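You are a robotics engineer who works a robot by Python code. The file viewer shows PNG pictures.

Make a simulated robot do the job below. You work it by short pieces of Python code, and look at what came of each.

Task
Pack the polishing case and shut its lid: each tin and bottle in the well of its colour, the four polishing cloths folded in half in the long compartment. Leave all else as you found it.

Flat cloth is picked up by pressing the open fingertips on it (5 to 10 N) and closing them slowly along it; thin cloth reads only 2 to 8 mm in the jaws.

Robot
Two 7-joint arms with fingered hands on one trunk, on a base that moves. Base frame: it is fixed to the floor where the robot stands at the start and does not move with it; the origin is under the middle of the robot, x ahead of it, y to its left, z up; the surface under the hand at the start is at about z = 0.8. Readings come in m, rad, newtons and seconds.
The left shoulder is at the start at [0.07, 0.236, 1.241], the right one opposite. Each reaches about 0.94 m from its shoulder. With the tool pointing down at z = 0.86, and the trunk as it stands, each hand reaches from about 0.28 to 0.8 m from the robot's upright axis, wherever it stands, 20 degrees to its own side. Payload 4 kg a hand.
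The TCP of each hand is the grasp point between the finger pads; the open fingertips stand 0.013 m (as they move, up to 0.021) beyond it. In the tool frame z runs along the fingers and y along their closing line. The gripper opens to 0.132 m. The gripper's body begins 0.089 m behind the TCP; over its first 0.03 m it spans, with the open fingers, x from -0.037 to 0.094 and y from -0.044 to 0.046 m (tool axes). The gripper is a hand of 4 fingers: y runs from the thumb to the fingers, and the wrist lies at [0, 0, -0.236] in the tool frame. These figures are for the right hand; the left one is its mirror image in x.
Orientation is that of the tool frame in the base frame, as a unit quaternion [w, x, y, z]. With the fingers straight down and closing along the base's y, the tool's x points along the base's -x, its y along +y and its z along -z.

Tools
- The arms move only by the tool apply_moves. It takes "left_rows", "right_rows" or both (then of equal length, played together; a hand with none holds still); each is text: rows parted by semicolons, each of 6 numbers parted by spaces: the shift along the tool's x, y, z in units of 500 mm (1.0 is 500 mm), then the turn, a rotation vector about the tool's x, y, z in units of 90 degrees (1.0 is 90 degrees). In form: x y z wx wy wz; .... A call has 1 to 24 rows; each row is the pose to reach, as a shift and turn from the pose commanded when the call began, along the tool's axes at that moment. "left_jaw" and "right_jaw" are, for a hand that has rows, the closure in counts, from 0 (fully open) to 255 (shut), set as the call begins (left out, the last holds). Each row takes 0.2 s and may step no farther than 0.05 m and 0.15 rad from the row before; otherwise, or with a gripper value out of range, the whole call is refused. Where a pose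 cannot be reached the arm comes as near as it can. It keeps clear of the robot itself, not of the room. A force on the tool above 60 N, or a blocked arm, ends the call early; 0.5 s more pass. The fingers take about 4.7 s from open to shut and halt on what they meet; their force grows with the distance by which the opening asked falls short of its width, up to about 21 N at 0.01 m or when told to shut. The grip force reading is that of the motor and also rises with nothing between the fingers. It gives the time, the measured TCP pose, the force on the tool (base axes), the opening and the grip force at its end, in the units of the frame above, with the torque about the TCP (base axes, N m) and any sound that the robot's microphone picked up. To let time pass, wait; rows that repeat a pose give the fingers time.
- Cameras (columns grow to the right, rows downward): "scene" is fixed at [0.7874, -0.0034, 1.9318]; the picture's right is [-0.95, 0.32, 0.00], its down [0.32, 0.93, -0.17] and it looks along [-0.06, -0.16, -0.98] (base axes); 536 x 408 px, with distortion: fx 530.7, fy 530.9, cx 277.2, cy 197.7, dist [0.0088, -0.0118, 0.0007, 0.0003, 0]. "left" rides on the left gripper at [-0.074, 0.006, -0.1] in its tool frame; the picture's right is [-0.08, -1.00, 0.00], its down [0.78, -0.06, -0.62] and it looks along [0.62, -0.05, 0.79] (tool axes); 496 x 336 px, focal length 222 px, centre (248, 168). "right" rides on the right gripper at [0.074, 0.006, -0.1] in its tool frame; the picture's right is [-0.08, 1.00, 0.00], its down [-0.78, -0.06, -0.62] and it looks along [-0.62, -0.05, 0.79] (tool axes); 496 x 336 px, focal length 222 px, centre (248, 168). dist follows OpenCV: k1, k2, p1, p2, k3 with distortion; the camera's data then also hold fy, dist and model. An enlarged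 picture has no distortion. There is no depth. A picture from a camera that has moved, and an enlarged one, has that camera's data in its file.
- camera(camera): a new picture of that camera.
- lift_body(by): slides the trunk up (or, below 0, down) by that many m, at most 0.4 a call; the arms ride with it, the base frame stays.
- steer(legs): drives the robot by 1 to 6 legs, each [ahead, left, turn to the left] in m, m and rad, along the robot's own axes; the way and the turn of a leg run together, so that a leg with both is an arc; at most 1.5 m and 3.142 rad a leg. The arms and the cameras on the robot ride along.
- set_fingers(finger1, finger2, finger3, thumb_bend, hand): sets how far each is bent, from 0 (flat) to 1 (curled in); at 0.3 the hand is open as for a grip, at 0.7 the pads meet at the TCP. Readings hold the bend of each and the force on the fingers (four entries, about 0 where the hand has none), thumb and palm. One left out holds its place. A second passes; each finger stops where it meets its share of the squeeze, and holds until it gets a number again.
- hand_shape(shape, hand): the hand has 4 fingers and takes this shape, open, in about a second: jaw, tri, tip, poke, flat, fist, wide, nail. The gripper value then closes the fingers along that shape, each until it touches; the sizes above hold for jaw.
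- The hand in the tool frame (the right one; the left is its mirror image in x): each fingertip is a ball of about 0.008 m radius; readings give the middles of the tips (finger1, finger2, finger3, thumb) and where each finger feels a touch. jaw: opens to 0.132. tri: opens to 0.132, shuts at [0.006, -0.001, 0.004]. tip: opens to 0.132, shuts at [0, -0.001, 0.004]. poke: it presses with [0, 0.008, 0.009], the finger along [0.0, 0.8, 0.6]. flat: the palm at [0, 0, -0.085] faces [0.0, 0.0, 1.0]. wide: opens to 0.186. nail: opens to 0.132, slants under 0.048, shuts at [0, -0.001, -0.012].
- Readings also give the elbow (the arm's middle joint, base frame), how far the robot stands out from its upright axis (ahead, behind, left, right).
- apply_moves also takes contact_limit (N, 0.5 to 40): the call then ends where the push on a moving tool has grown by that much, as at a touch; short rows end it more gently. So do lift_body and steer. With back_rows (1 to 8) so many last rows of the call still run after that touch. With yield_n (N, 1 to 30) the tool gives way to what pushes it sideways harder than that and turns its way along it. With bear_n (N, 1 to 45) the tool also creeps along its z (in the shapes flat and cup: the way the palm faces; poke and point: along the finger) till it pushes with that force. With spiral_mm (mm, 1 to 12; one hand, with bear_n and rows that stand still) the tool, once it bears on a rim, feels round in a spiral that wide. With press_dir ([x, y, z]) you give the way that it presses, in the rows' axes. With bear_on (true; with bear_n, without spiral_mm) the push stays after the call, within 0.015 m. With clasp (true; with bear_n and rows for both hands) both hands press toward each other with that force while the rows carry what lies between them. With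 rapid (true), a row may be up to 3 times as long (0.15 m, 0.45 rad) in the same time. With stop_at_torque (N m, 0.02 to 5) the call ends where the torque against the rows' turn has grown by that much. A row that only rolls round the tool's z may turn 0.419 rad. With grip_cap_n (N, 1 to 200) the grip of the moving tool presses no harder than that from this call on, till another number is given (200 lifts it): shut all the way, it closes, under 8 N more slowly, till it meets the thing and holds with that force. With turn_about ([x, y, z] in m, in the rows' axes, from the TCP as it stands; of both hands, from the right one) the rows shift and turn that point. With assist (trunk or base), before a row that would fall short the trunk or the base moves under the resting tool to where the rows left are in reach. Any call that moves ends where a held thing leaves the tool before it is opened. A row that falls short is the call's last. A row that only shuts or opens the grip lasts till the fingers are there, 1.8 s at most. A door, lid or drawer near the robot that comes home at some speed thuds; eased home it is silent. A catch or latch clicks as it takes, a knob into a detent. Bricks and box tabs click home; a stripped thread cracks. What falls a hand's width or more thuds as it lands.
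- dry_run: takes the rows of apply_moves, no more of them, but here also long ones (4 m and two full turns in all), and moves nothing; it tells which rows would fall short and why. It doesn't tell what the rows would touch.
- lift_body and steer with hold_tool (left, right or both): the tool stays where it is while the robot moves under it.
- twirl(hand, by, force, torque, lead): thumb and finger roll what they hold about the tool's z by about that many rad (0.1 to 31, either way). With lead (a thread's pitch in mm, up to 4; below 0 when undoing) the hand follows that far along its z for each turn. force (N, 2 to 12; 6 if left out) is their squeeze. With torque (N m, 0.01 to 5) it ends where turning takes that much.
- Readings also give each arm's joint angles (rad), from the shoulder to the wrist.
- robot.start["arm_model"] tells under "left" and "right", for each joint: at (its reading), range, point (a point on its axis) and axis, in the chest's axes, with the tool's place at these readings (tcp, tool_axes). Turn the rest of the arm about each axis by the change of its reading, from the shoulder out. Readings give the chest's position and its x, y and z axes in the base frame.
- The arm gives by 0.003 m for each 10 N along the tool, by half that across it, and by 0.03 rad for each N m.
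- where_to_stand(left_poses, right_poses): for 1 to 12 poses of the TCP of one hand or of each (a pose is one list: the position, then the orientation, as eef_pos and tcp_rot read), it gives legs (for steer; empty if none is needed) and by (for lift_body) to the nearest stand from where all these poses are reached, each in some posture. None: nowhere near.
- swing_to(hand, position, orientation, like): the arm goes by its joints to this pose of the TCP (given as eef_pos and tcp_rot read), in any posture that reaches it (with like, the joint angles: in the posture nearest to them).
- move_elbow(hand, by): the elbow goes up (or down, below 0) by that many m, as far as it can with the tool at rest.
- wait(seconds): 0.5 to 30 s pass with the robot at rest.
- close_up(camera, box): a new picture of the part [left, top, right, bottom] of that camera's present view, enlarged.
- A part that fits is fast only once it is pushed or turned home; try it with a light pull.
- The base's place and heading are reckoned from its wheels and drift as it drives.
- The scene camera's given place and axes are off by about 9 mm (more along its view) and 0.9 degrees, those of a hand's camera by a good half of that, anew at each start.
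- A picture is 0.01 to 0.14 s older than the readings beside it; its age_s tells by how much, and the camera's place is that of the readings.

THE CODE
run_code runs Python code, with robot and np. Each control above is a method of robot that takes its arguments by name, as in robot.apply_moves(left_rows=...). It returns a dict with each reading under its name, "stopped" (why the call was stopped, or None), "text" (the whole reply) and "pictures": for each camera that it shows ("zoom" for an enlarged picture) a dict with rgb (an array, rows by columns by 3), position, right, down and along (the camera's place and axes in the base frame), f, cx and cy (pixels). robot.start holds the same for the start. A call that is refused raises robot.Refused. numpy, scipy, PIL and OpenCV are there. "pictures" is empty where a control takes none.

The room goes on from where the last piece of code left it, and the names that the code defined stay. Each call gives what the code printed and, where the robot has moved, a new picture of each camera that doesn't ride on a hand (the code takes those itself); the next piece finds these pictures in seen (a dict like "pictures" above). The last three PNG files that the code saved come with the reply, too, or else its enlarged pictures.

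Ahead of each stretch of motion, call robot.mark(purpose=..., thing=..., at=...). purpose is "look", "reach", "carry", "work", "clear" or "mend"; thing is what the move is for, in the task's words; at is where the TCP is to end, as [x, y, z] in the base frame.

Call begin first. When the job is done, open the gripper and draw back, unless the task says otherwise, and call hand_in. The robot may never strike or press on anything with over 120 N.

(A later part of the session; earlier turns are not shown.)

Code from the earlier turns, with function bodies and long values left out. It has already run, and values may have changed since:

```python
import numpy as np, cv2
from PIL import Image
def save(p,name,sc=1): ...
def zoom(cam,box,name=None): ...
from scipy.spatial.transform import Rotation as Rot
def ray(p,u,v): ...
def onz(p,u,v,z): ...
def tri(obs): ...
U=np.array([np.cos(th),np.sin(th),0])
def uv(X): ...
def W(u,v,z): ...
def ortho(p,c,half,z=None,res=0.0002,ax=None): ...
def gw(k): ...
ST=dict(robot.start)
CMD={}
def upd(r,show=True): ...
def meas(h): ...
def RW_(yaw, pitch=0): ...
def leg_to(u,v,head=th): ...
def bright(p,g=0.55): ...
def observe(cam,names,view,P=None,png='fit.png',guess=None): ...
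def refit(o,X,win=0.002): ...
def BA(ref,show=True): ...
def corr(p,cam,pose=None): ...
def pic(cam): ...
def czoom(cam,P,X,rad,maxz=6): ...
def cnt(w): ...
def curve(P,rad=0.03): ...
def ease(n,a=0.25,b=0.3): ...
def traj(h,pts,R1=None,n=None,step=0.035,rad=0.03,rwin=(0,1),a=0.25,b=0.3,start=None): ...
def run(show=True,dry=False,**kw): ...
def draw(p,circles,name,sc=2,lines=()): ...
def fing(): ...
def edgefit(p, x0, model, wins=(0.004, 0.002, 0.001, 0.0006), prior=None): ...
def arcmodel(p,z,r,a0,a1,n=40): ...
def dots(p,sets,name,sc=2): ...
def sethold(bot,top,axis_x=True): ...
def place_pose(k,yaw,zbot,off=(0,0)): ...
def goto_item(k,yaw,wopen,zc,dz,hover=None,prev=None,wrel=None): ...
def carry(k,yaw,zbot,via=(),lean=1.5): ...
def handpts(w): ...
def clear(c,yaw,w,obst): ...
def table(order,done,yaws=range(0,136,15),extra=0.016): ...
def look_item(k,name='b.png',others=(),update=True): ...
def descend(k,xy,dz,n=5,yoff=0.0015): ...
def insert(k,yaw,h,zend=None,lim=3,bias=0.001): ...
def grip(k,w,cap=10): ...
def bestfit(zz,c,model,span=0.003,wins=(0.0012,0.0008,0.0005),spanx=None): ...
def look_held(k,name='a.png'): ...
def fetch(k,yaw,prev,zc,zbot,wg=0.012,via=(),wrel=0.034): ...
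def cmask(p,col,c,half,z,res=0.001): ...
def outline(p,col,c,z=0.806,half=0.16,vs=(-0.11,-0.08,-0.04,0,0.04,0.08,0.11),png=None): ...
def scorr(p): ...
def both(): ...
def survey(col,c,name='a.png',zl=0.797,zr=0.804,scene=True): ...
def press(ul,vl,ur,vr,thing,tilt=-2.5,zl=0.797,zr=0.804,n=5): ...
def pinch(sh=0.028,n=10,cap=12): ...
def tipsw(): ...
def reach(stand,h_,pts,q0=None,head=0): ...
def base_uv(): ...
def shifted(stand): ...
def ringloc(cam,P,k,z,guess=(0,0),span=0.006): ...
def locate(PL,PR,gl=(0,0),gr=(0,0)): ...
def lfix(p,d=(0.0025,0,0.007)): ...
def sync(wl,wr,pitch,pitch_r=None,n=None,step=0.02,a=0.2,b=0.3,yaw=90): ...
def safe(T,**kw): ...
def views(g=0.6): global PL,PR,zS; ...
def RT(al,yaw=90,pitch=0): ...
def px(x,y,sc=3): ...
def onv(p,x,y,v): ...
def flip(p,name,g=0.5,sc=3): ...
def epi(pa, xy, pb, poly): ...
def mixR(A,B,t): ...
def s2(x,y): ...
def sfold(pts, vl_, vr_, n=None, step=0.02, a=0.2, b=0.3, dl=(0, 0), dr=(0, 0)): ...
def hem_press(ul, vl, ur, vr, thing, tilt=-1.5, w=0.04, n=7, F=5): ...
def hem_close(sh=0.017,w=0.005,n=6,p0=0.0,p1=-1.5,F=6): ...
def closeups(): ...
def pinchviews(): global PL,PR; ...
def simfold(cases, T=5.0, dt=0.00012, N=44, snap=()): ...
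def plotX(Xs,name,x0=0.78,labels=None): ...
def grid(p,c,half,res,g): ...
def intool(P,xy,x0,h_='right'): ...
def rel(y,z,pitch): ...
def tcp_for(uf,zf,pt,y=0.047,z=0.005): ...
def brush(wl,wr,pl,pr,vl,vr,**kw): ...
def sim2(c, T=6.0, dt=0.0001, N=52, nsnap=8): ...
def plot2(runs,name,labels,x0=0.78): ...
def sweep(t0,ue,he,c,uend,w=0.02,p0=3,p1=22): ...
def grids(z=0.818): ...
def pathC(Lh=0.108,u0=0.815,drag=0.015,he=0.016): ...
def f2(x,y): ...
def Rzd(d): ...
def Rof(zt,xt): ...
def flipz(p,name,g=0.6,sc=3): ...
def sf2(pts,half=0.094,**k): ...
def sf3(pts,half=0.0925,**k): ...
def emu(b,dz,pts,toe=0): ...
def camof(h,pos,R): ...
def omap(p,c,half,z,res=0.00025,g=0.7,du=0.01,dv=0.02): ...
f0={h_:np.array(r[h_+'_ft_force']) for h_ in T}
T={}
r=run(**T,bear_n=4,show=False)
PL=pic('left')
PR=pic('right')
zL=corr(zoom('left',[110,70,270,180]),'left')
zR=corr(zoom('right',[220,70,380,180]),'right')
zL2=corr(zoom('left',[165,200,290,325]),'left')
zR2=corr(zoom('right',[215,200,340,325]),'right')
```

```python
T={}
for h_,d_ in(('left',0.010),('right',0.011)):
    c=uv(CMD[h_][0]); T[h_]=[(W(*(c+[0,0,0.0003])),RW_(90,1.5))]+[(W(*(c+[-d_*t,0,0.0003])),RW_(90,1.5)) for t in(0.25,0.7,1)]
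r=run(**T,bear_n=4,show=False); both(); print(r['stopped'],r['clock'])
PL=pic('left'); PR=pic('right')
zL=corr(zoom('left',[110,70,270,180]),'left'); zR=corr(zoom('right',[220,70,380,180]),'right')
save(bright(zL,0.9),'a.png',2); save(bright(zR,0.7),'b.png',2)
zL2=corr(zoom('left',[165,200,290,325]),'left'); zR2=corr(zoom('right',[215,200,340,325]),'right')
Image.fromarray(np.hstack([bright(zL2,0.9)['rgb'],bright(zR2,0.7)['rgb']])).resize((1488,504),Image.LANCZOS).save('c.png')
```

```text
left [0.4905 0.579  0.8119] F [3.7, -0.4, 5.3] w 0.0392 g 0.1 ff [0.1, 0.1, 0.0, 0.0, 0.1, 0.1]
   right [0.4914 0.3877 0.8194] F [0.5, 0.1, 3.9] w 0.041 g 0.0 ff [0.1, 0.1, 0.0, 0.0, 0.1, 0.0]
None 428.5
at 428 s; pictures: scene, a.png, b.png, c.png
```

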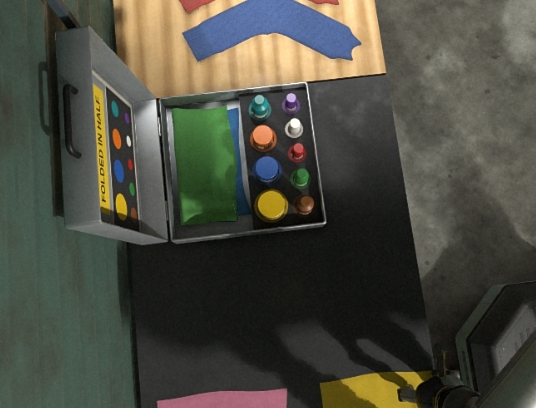

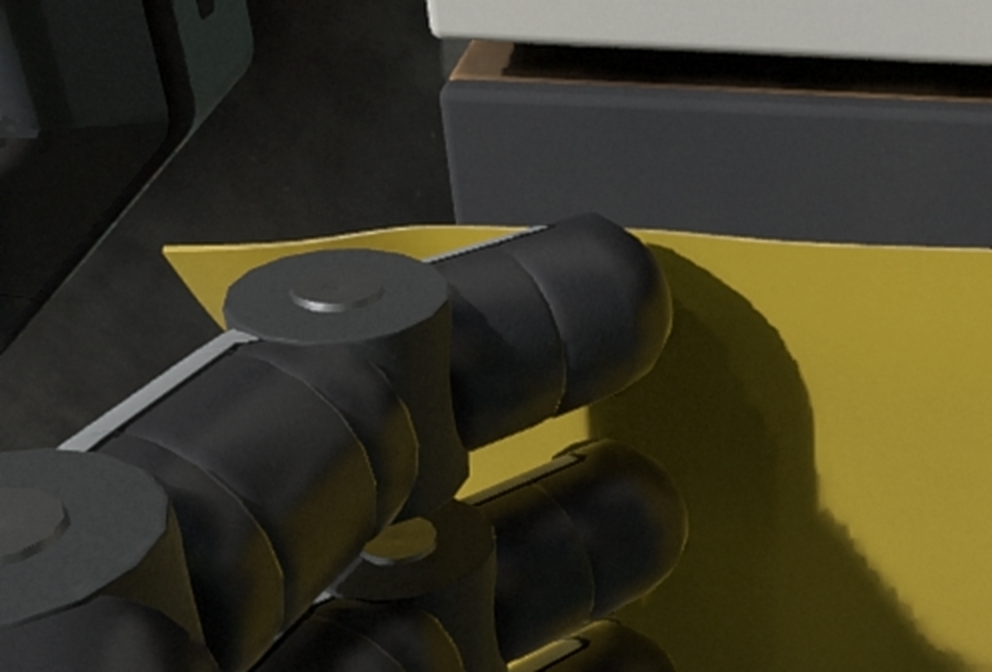

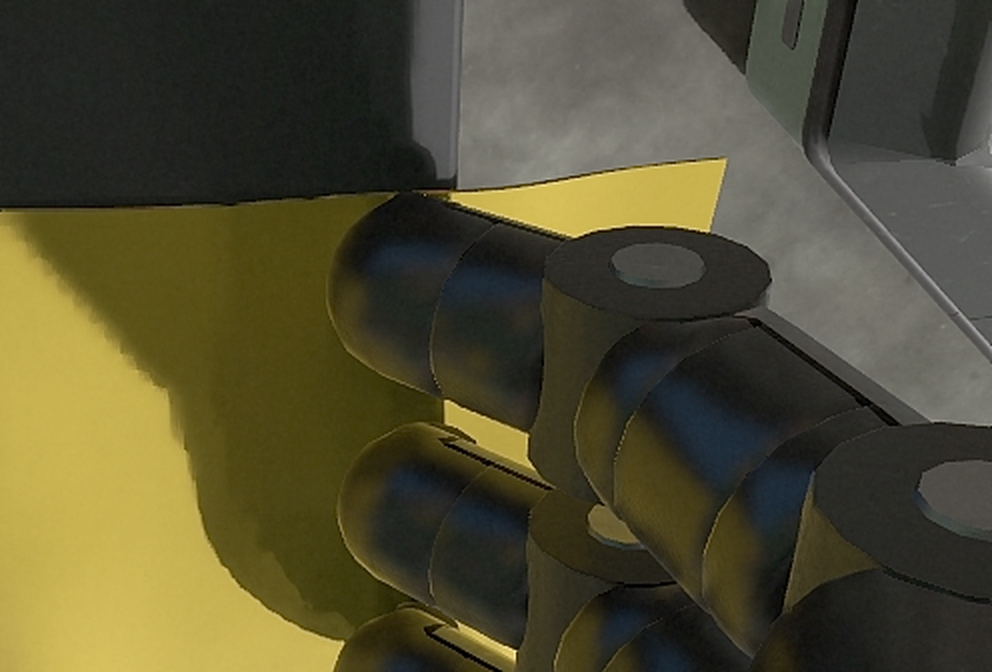

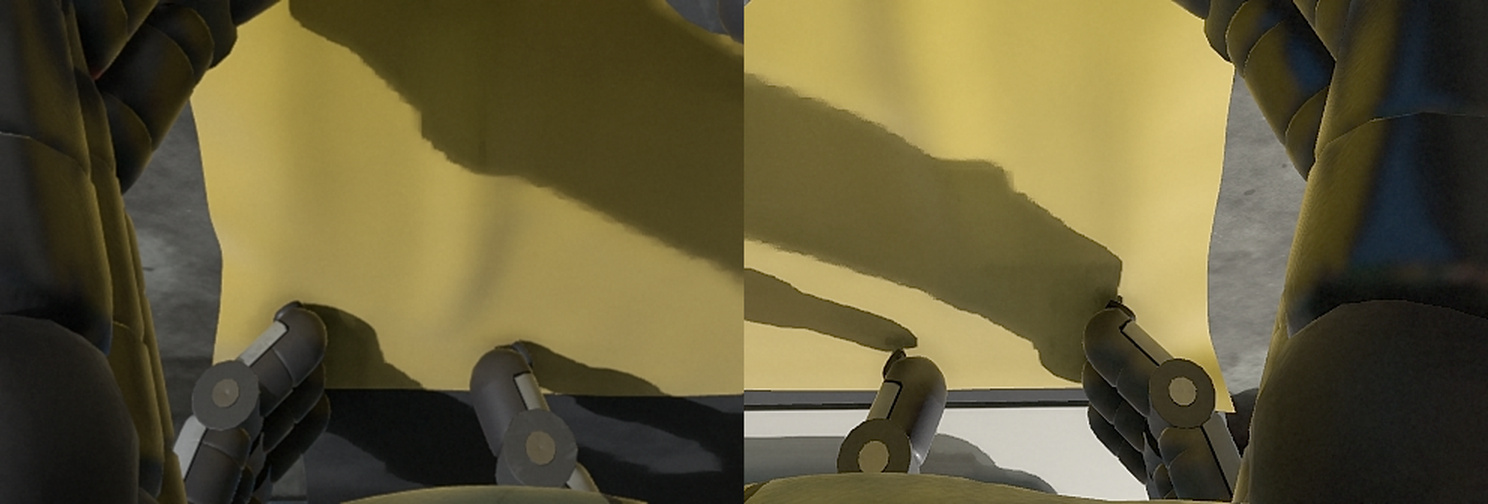

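```python
E={'left':(0.452,0.5757,0.7965),'right':(0.4575,0.391,0.804)}
def edgepath(pts,**k):
    w={h_:[(E[h_][0]+du,E[h_][1],E[h_][2]+dz) for du,dz,p in pts] for h_ in E}
    return sync(w['left'],w['right'],[p for _,_,p in pts],**k)
for h_ in E: CMD[h_]=(meas(h_)[0],CMD[h_][1])
T=edgepath([(0.028,0.032,8),(-0.018,0.036,33),(-0.038,0.014,52),(-0.035,-0.004,60)],n=13,a=0.2,b=0.3)
for h_ in T:
    Rs=[CMD[h_][1]]+[t[1] for t in T[h_]]; print(max(np.linalg.norm(Rot.from_matrix(a.T@b).as_rotvec()) for a,b in zip(Rs[:-1],Rs[1:])))
robot.mark(purpose='reach',thing='yellow polishing cloth',at=list(W(0.452,0.391,0.80)))
run(dry=True,**T)
```

```text
0.1305156555973268
0.1305156555973268
every row is in reach
left fingertips at the last pose, as now bent (base frame): [[0.522, 0.5, 0.765], [0.518, 0.478, 0.765], [0.513, 0.455, 0.765], [0.543, 0.472, 0.814]]
right fingertips at the last pose, as now bent (base frame): [[0.481, 0.275, 0.772], [0.485, 0.297, 0.771], [0.491, 0.32, 0.772], [0.512, 0.292, 0.822]]
at 428 s; pictures: scene
```

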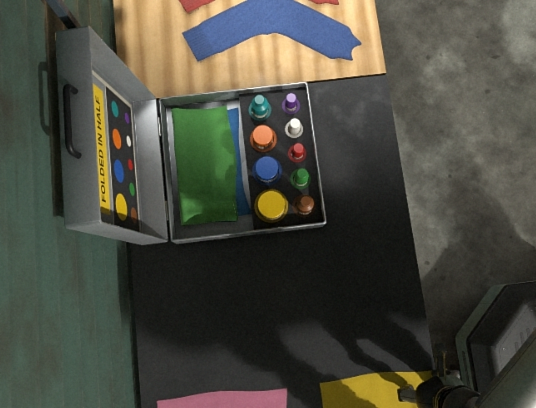

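```python
for p,R in T['right']:
    f=uv(p+R@np.array([0,0.027,0.007]))-E['right']; t=uv(p+R@np.array([0,-0.028,0.006]))-E['right']
    print(f[[0,2]].round(3),t[[0,2]].round(3))
    assert (f[2]>0.009 or f[0]<-0.035) and (t[2]>0.009)
r=safe(T); print(r['left_joint angles'],r['right_joint angles'])
PL=pic('left'); PR=pic('right'); save(bright(PL,0.7),'b.png',2); save(bright(PR,0.6),'c.png',2)
```

```text
[0.007 0.01 ] [0.062 0.013]
[0.006 0.016] [0.06  0.021]
[0.002 0.021] [0.057 0.03 ]
[-0.005  0.02 ] [0.048 0.035]
[-0.016  0.019] [0.035 0.039]
[-0.028  0.017] [0.021 0.043]
[-0.037  0.015] [0.008 0.046]
[-0.045  0.007] [-0.004  0.044]
[-0.049 -0.005] [-0.014  0.036]
[-0.048 -0.016] [-0.017  0.029]
[-0.046 -0.024] [-0.017  0.023]
[-0.043 -0.029] [-0.016  0.019]
[-0.042 -0.031] [-0.016  0.017]
   left [0.4162 0.5751 0.7901] F [0.8, 0.8, 0.9] w 0.0401 g 0.1 ff [0.1, 0.0, 0.1, 0.0, 0.0, 0.1]
   right [0.4221 0.3909 0.7985] F [-1.1, 0.8, 1.2] w 0.0401 g 0.1 ff [0.0, 0.0, 0.0, 0.0, 0.0, 0.0]
None 432.6
[1.236, 0.307, -2.105, 1.932, -1.271, -1.567, 0.206] [1.251, 0.339, -2.089, 1.955, -1.354, -1.553, 0.272]
at 433 s; pictures: scene, b.png, c.png
```

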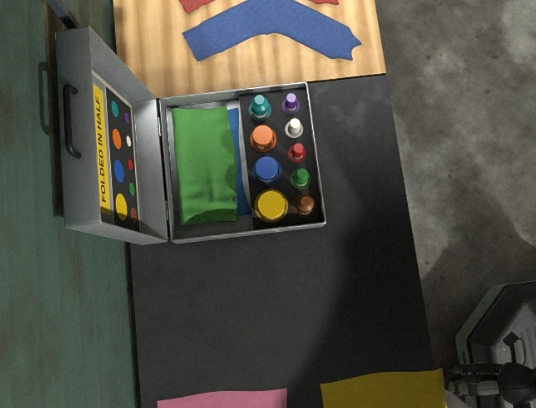

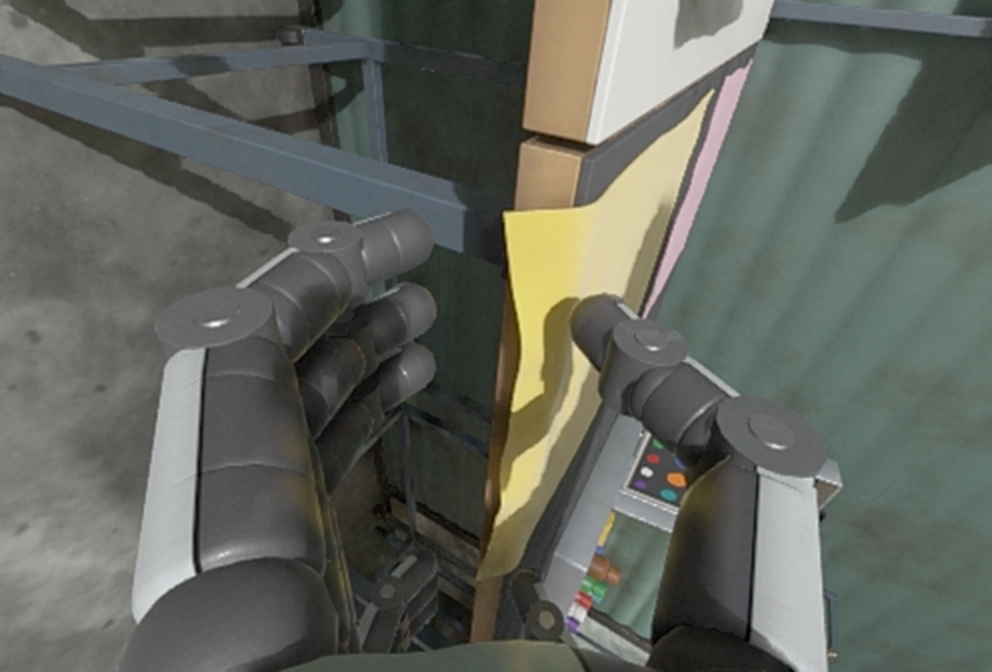

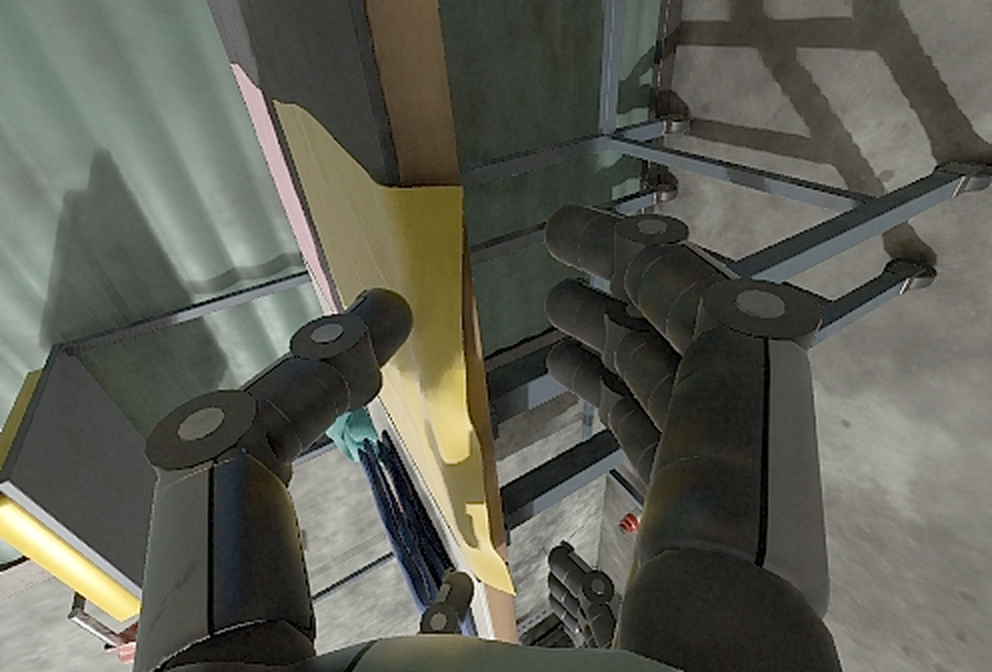

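```python
zLo,zRo=zL,zR
zL=corr(zoom('left',[215,55,335,195]),'left'); zR=corr(zoom('right',[160,70,280,200]),'right')
save(bright(zL,0.7),'a.png',2); save(bright(zR,0.55),'b.png',2)
X,e=tri([(zLo,*s2(163,247)),(PL,*s2(503,211))]); print('L corner',uv(X),e)
X,e=tri([(zLo,*s2(443,82)),(PL,*s2(583,151))]); print('L table corner',uv(X),e)
X,e=tri([(zRo,*s2(727,157)),(PR,*s2(462,186))]); print('R corner',uv(X),e)
for q in [(503,211),(550,209),(590,205),(620,175)]: print('L side',onv(PL,*s2(*q),0.6045).round(4))
for q in [(462,186),(420,186),(385,184),(360,168)]: print('R side',onv(PR,*s2(*q),0.3615).round(4))
for q in [(575,207),(517,208)]: print('L table',onv(PL,*s2(*q),0.6).round(4))
print('R table',[uv(onz(PR,*s2(*q),0.804)).round(4) for q in[(365,0),(390,180)]])
print('far corners: left by right cam',uv(tri([(PR,*s2(515,596)),(PL,*s2(503,211))])[0]),'right by left cam',uv(tri([(PR,*s2(462,186)),(PL,*s2(477,578))])[0]))
```

```text
L corner [0.4223 0.6018 0.7858] [0.0052, 0.0052]
L table corner [0.4513 0.617  0.7929] [0.0007, 0.0007]
R corner [0.4315 0.3591 0.7928] [0.0039, 0.0039]
L side [0.427  0.6045 0.7814]
L side [0.437  0.6045 0.791 ]
L side [0.4477 0.6045 0.799 ]
L side [0.4814 0.6045 0.7977]
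R side [0.4487 0.3615 0.7839]
R side [0.4582 0.3615 0.794 ]
R side [0.4684 0.3615 0.8022]
R side [0.493  0.3615 0.8035]
L table [0.4545 0.6    0.7925]
L table [0.4416 0.6    0.7786]
R table [array([0.4425, 0.3145, 0.804 ]), array([0.4546, 0.3564, 0.804 ])]
far corners: left by right cam [0.4293 0.6044 0.786 ] right by left cam [0.4393 0.3587 0.784 ]
at 433 s; pictures: a.png, b.png
```

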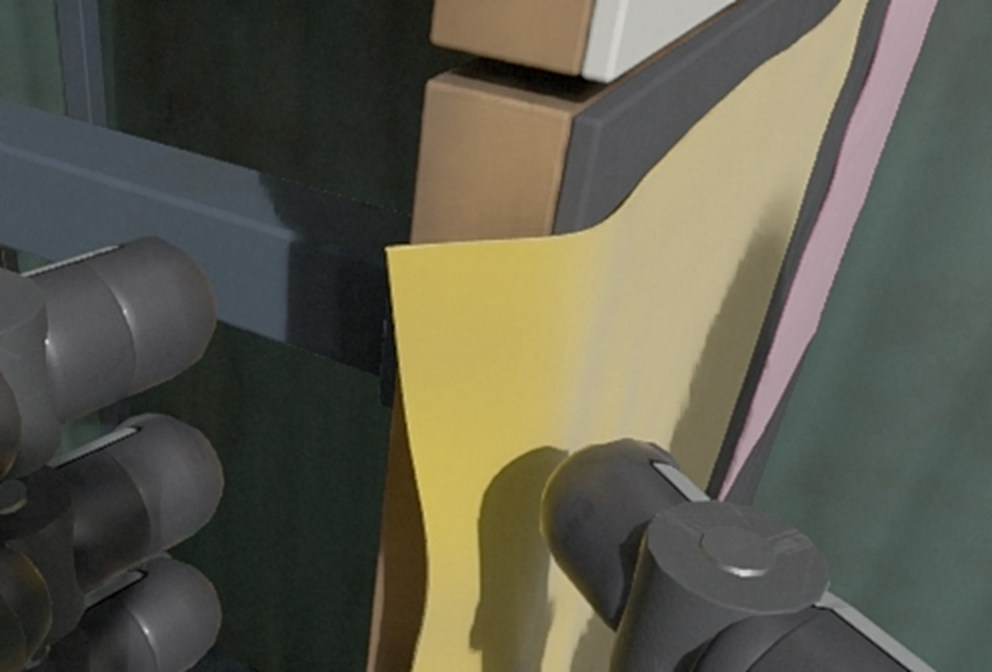

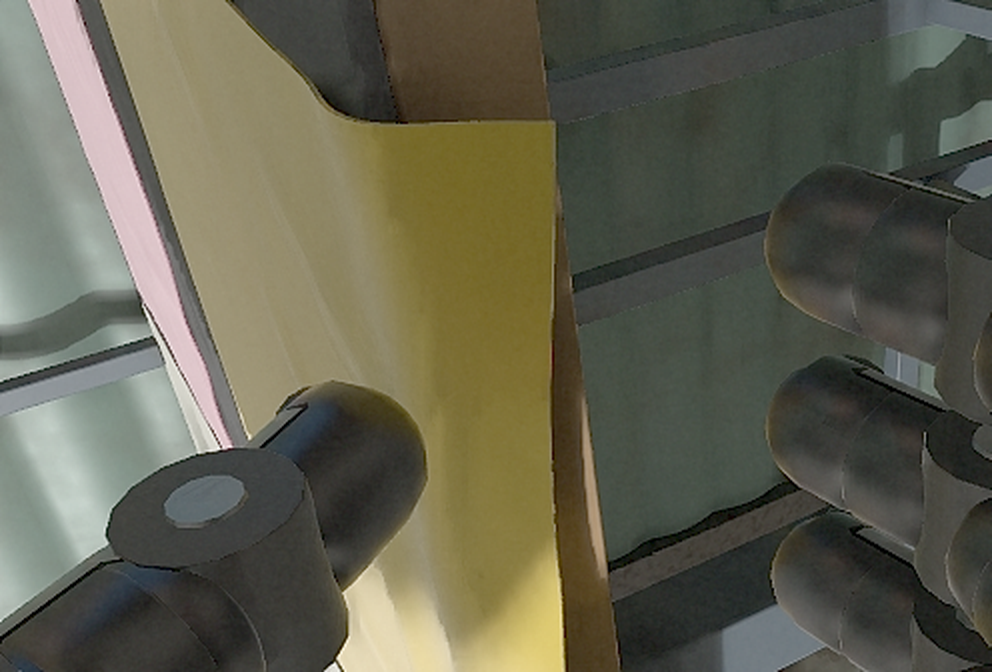

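```python
def onu(p,x,y,u):
    o,d=ray(p,x,y); t=(u-o@U)/(d@U); return uv(o+t*d)
for q in [(348,0),(368,105),(375,0),(397,120),(535,0),(548,120),(617,670)]: print('R',q,onu(zR,*s2(*q),0.4577).round(4))
for q in [(598,125),(583,215),(575,118),(555,232),(427,85),(412,240)]: print('L',q,onu(zL,*s2(*q),0.4515).round(4))
tipsw()
```

```text
R (348, 0) [0.4577 0.3462 0.8026]
R (368, 105) [0.4577 0.3577 0.803 ]
R (375, 0) [0.4577 0.3468 0.7996]
R (397, 120) [0.4577 0.3602 0.7999]
R (535, 0) [0.4577 0.3504 0.7802]
R (548, 120) [0.4577 0.3648 0.7805]
R (617, 670) [0.4577 0.4638 0.7808]
L (598, 125) [0.4515 0.6152 0.7961]
L (583, 215) [0.4515 0.6043 0.7966]
L (575, 118) [0.4515 0.6153 0.7932]
L (555, 232) [0.4515 0.6012 0.7934]
L (427, 85) [0.4515 0.6151 0.7732]
L (412, 240) [0.4515 0.5947 0.7734]
left finger2 [0.4066 0.5749 0.7626] thumb [0.4341 0.5752 0.8144]
right finger2 [0.4124 0.391  0.7718] thumb [0.4399 0.3914 0.8214]
at 433 s; pictures: none, as the robot has not moved
```

```python
E={'left':(0.4515,0.5745,0.7963),'right':(0.4577,0.3895,0.803)}
T=edgepath([(-0.002,0.0,60)],n=5,a=0.2,b=0.5)
r=safe(T); tipsw()
zL=corr(zoom('left',[175,75,335,215]),'left'); zR=corr(zoom('right',[160,75,320,215]),'right')
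save(bright(zL,0.7),'a.png',2); save(bright(zR,0.55),'b.png',2)
```

```text
left [0.4483 0.5742 0.7947] F [0.9, 1.1, 0.3] w 0.0401 g 0.1 ff [0.0, 0.1, 0.0, 0.0, 0.1, 0.0]
   right [0.4559 0.39   0.802 ] F [-1.3, 0.9, 1.0] w 0.0401 g 0.0 ff [0.0, 0.0, 0.0, 0.1, 0.0, 0.1]
None 434.0
left finger2 [0.4387 0.5739 0.7672] thumb [0.4662 0.5743 0.819 ]
right finger2 [0.4463 0.3902 0.7753] thumb [0.4737 0.3904 0.8249]
at 434 s; pictures: scene, a.png, b.png
```

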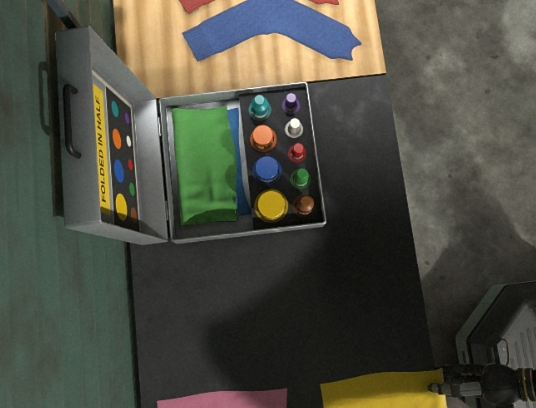

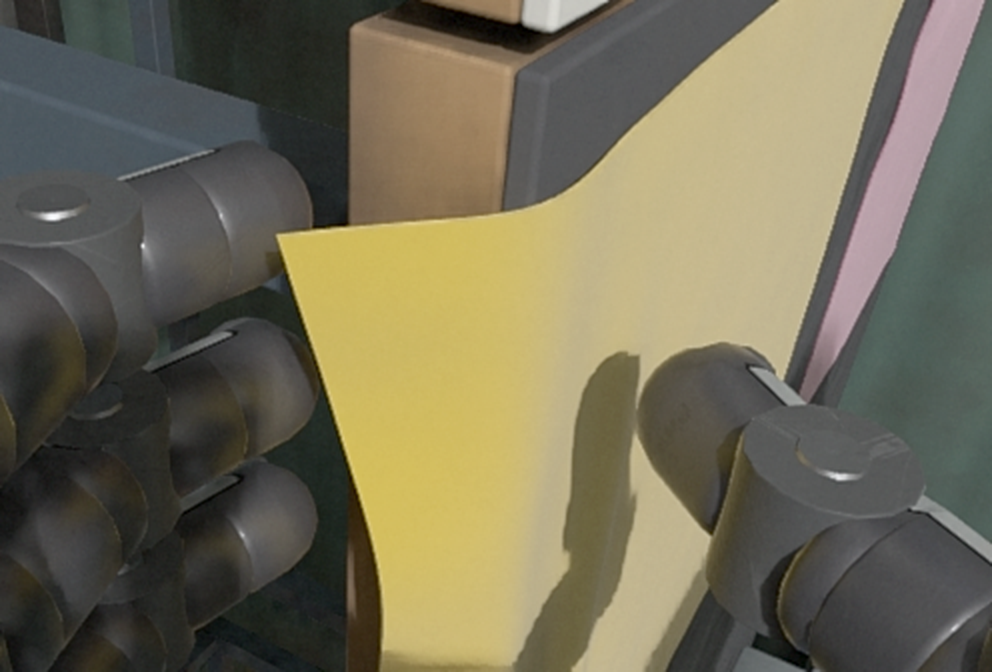

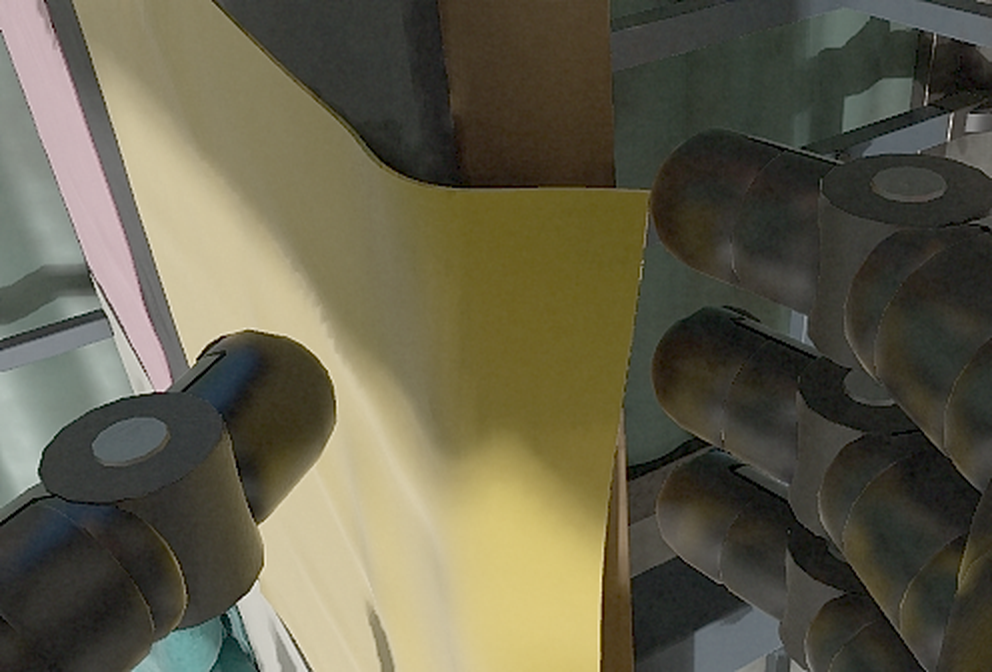

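```python
robot.mark(purpose='work',thing='yellow polishing cloth',at=list(W(0.447,0.3895,0.811)))
T=edgepath([(-0.0105,0.008,60)],n=6,a=0.0,b=0.2)
for h_ in T: T[h_]=T[h_]+[T[h_][-1]]
r=safe(T,left_jaw=cnt(0.005),right_jaw=cnt(0.005)); tipsw()
zL=corr(zoom('left',[175,75,335,215]),'left'); zR=corr(zoom('right',[160,75,320,215]),'right')
save(bright(zL,0.7),'a.png',2); save(bright(zR,0.55),'b.png',2)
```

```text
left [0.4402 0.5739 0.8018] F [1.0, 1.3, 0.9] w 0.0051 g 0.0 ff [0.0, 0.1, 0.0, 0.0, 0.1, 0.0]
   right [0.4481 0.3904 0.8094] F [-1.2, 0.9, 0.9] w 0.0066 g 0.1 ff [0.1, 0.0, 0.1, 0.0, 0.1, 0.1]
None 435.7
left finger2 [0.4388 0.5748 0.7902] thumb [0.4497 0.5736 0.8113]
right finger2 [0.4473 0.3909 0.7976] thumb [0.4563 0.3901 0.8179]
at 436 s; pictures: scene, a.png, b.png
```

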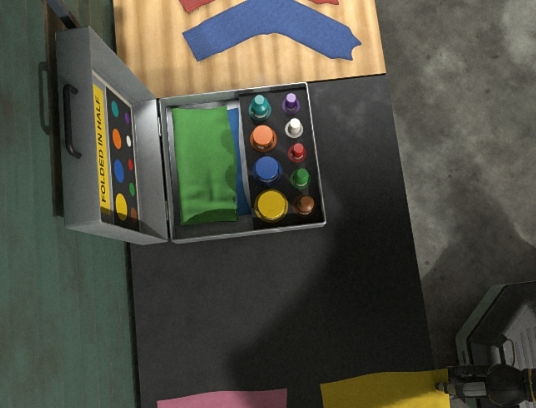

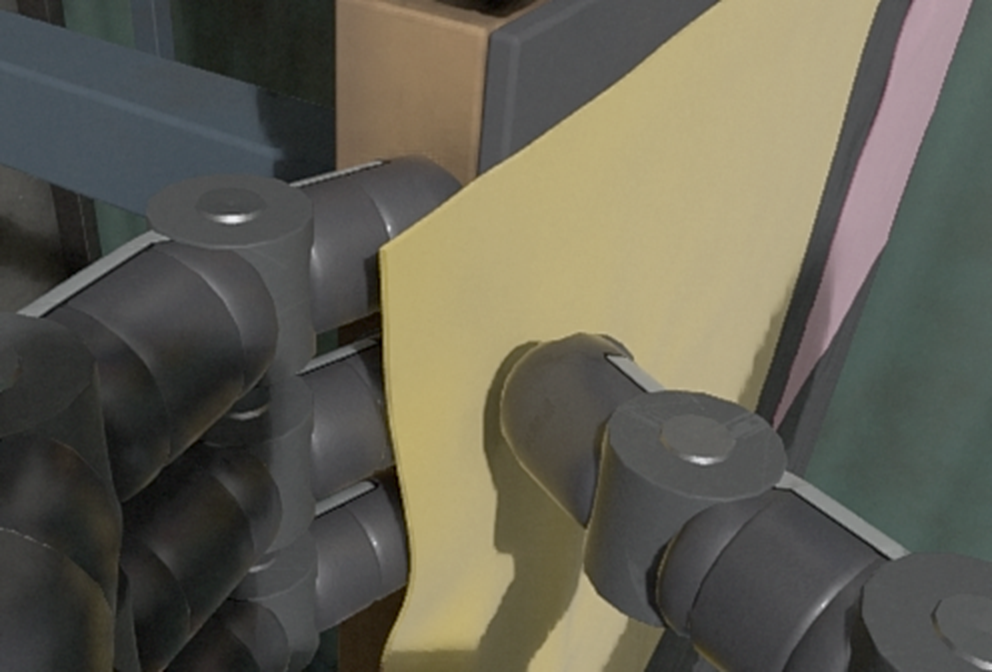

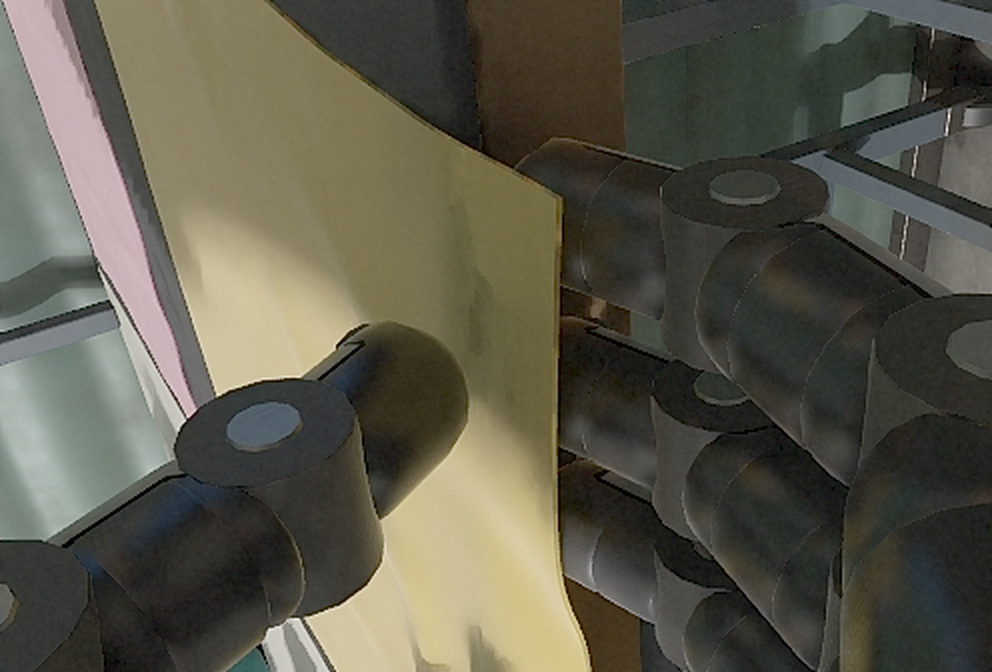

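```python
for h_ in('right','left'):
    r=upd(robot.set_fingers(finger1=0.67,finger2=0.76,finger3=0.67,thumb_bend=0.74,hand=h_),False); print(r[h_+'_bend'],r[h_+'_fingertips'])
both(); tipsw()
zL=corr(zoom('left',[195,95,305,205]),'left'); zR=corr(zoom('right',[190,95,300,205]),'right')
save(bright(zL,0.7),'a.png',2); save(bright(zR,0.55),'b.png',2)
```

```text
[0.67, 0.7, 0.67, 0.7] [[0.0234, 0.0126, 0.0049], [-0.0001, 0.0093, 0.0038], [-0.0231, 0.0126, 0.0041], [-0.0005, -0.0094, 0.0027]]
[0.67, 0.71, 0.67, 0.69] [[-0.0228, 0.0127, 0.0057], [-0.0004, 0.0076, 0.0026], [0.0226, 0.0123, 0.005], [-0.001, -0.0097, 0.0022]]
   left [0.4402 0.5737 0.8019] F [1.0, 1.2, 1.1] w 0.017 g 0.0 ff [0.1, 0.0, 0.0, 0.0, 0.0, 0.0]
   right [0.4477 0.3903 0.8095] F [-1.1, 1.1, 1.4] w 0.0167 g 0.0 ff [0.0, 0.0, 0.1, 0.0, 0.0, 0.0]
left finger2 [0.4387 0.5741 0.794 ] thumb [0.447  0.5747 0.8092]
right finger2 [0.4464 0.3904 0.7995] thumb [0.4548 0.3908 0.8163]
at 438 s; pictures: scene, a.png, b.png
```

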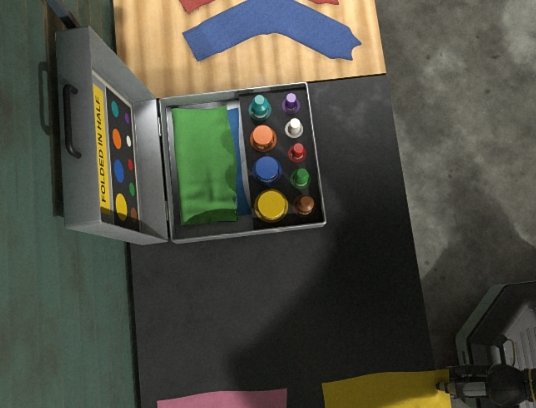

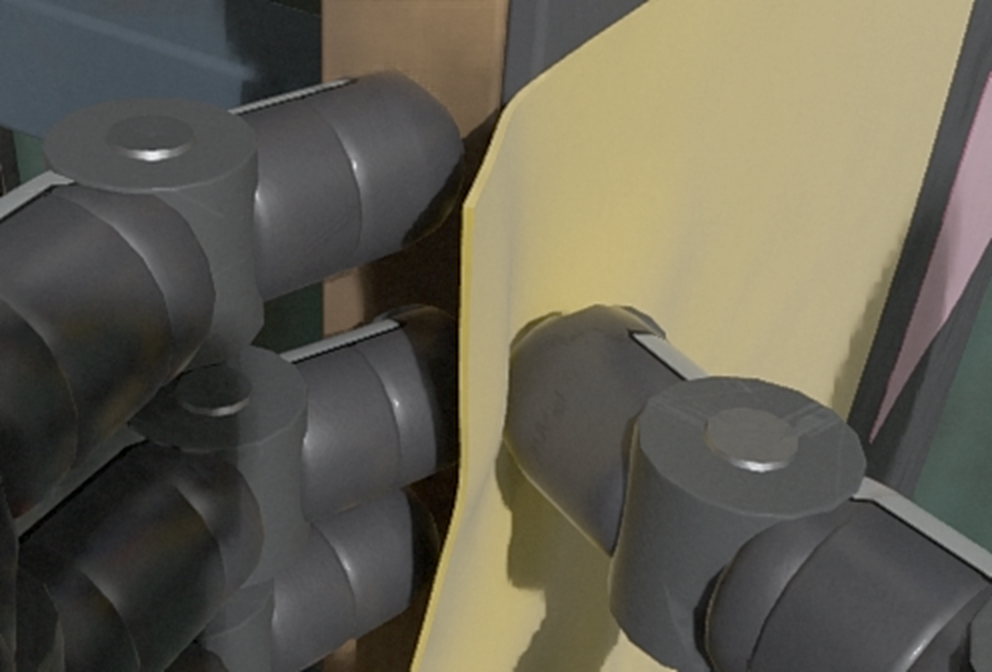

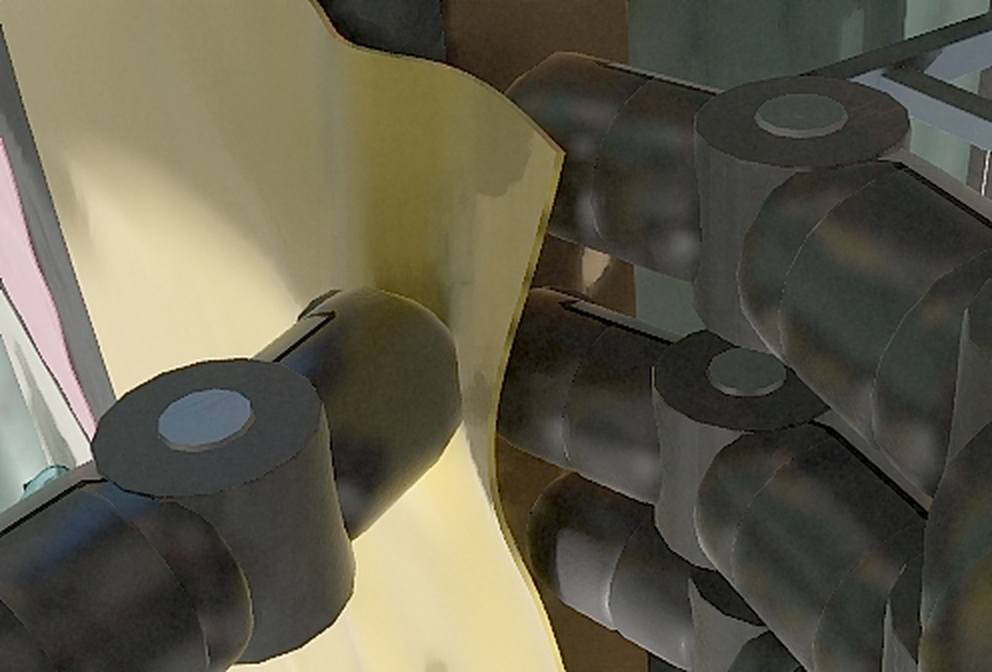

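```python
robot.mark(purpose='carry',thing='yellow polishing cloth',at=list(W(0.525,0.391,1.18)))
pts=[(0.447,0.84,56),(0.468,0.92,36),(0.505,1.04,12),(0.525,1.18,0)]
wl=[(u-0.005*(1-i/3),0.573,z-0.007) for i,(u,z,p) in enumerate(pts)]; wr=[(u,0.3912,z) for u,z,p in pts]
T=sync(wl,wr,[p for _,_,p in pts],step=0.028,a=0.25,b=0.3); print(len(T['left']))
for h_ in T:
    Rs=[CMD[h_][1]]+[t[1] for t in T[h_]]; print(max(np.linalg.norm(Rot.from_matrix(a.T@b).as_rotvec()) for a,b in zip(Rs[:-1],Rs[1:])))
r=safe(T); print(r['left_joint angles'],r['right_joint angles'])
PL=pic('left'); PR=pic('right'); save(bright(PL,0.7),'b.png',2); save(bright(PR,0.6),'c.png',2)
```

```text
19
0.11579117175821
0.11579117175821
   left [0.5238 0.5718 1.1708] F [0.4, 0.7, -0.2] w 0.0169 g 0.2 ff [0.0, 0.1, 0.0, 0.0, 0.0, 0.0]
   right [0.5247 0.3918 1.1784] F [-1.3, 0.5, 0.5] w 0.0164 g 0.1 ff [0.0, 0.1, 0.1, 0.0, 0.0, 0.0]
None 442.8
[2.367, -0.026, -2.405, 1.119, -1.22, 1.056, -0.588] [2.361, 0.009, -2.384, 1.098, -1.306, 1.037, -0.681]
at 443 s; pictures: scene, b.png, c.png
```

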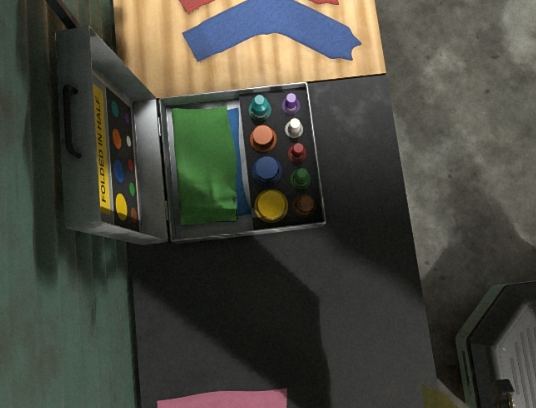

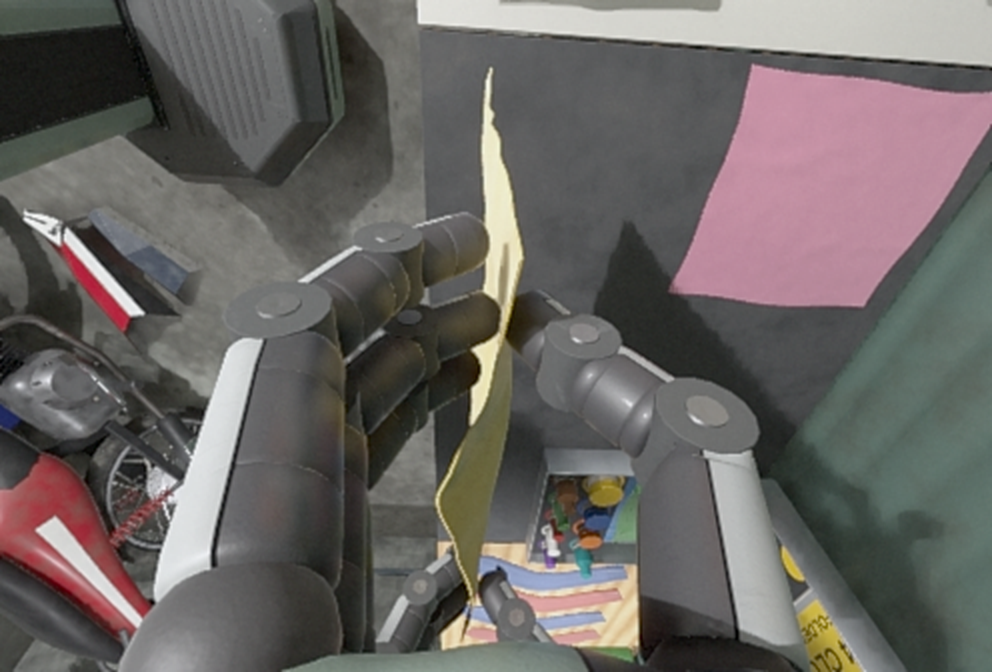

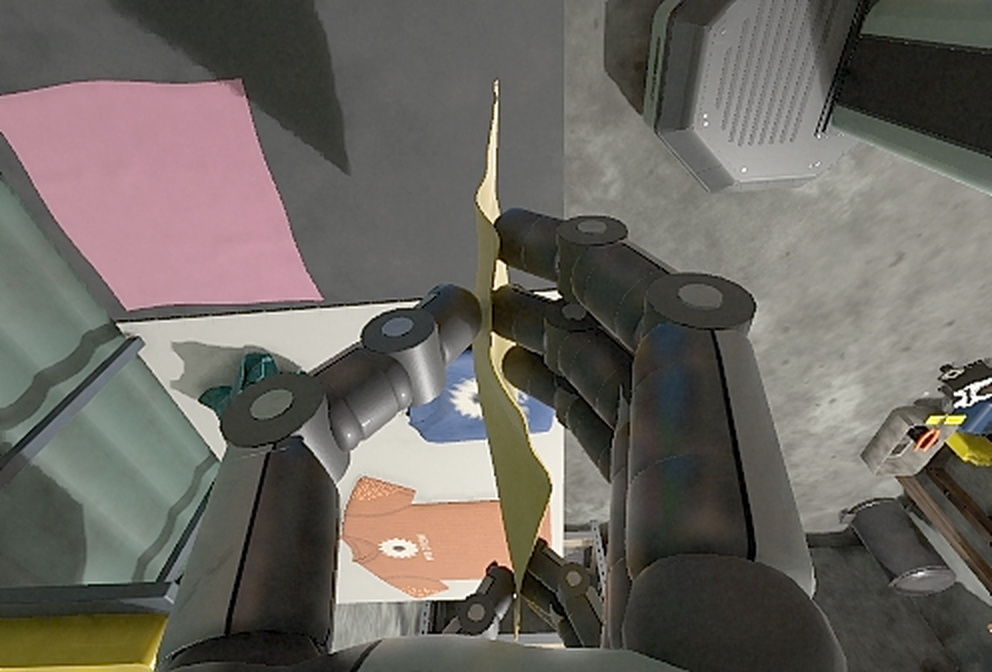

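```python
print('pink L',[uv(onz(PL,*s2(*q),0.7975)).round(3) for q in[(752,66),(668,292),(991,93),(865,306)]])
print('pink R',[uv(onz(PR,*s2(*q),0.8045)).round(3) for q in[(242,80),(323,300),(0,96),(127,309)]])
robot.mark(purpose='carry',thing='yellow polishing cloth',at=list(W(0.822,-0.21,1.18)))
leg=leg_to(0.197,-0.113); print(leg)
r=upd(robot.steer(legs=[leg]),False); both(); print(r['stopped'],r['clock'],base_uv(),ST['robot x, y, heading'],ST['chest position'])
for h_ in('left','right'): CMD[h_]=meas(h_)
PL=pic('left'); PR=pic('right'); save(bright(PL,0.7),'b.png',2); save(bright(PR,0.6),'c.png',2)
```

```text
pink L [array([0.759, 0.613, 0.798]), array([0.758, 0.366, 0.798]), array([0.998, 0.609, 0.798]), array([1.021, 0.364, 0.798])]
pink R [array([0.76 , 0.362, 0.804]), array([0.761, 0.61 , 0.804]), array([1.   , 0.358, 0.804]), array([1.022, 0.605, 0.804])]
[0.2971412436959779, -0.5992415216777333, -0.00043951023931956823]
   left [ 0.8213 -0.0143  1.1706] F [0.4, 0.1, -0.3] w 0.0169 g 0.1 ff [0.0, 0.0, 0.1, 0.1, 0.0, 0.0]
   right [ 0.8235 -0.195   1.178 ] F [-1.3, 0.5, 0.5] w 0.0164 g 0.1 ff [0.1, 0.0, 0.0, 0.0, 0.0, 0.0]
None 448.1 [ 0.2005 -0.0998] [0.1754, -0.1393, -0.205] [0.1804, -0.1408, 1.2348]
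at 448 s; pictures: scene, b.png, c.png
```

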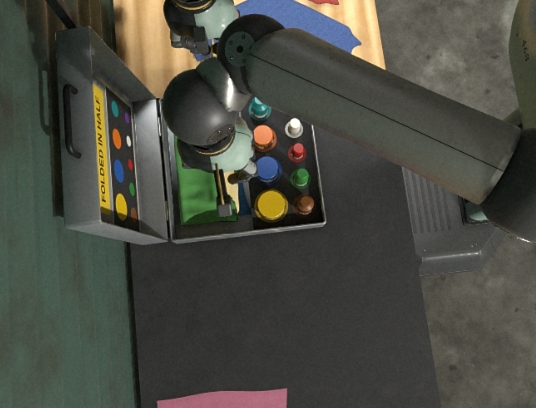

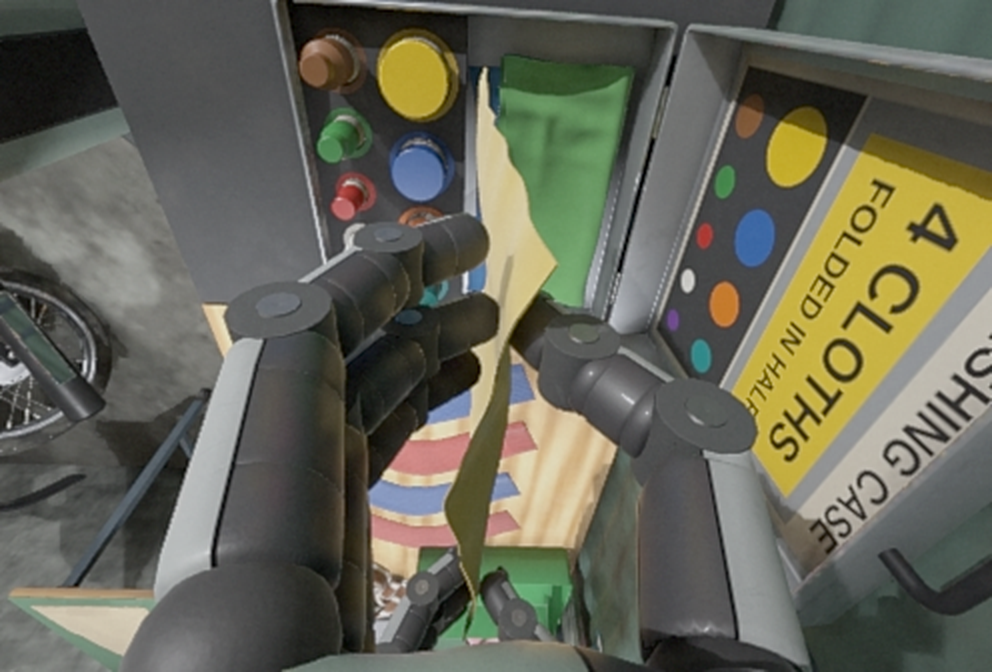

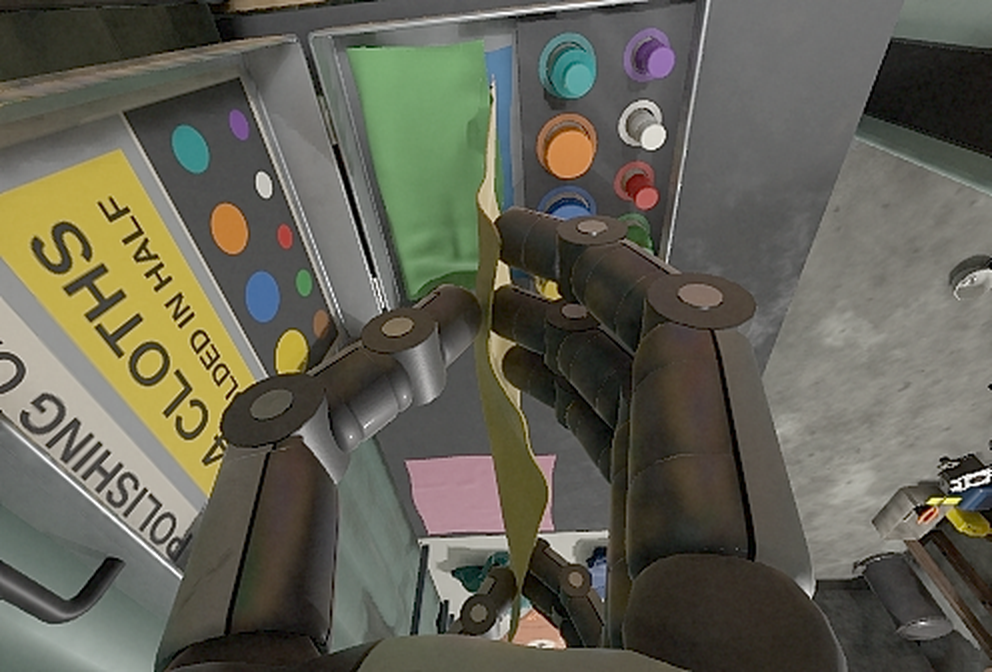

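```python
PL=pic('left'); PR=pic('right')
zL=lfix(corr(zoom('left',[215,0,350,150]),'left')); zR=corr(zoom('right',[150,0,285,150]),'right')
save(bright(zL,0.7),'a.png',2); save(bright(zR,0.6),'b.png',2)
PLf=lfix(PL)
print('green L',[uv(onz(PLf,*s2(*q),0.817)).round(3) for q in[(503,56),(633,67)]],'R',[uv(onz(PR,*s2(*q),0.817)).round(3) for q in[(484,40),(347,46)]])
print('insert',uv(onz(PLf,*s2(468,17),0.833)).round(3),uv(onz(PR,*s2(517,20),0.833)).round(3))
for z_ in(0.92,0.93): print('hem corners',uv(onz(PLf,*s2(484,68),z_)).round(3),uv(onz(PR,*s2(492,80),z_)).round(3))
```

```text
green L [array([0.827, 0.019, 0.817]), array([0.945, 0.02 , 0.817])] R [array([ 0.827, -0.239,  0.817]), array([ 0.948, -0.243,  0.817])]
insert [0.796 0.045 0.833] [ 0.798 -0.251  0.833]
hem corners [0.812 0.02  0.92 ] [ 0.82  -0.221  0.92 ]
hem corners [0.812 0.021 0.93 ] [ 0.82  -0.223  0.93 ]
at 450 s; pictures: a.png, b.png
```

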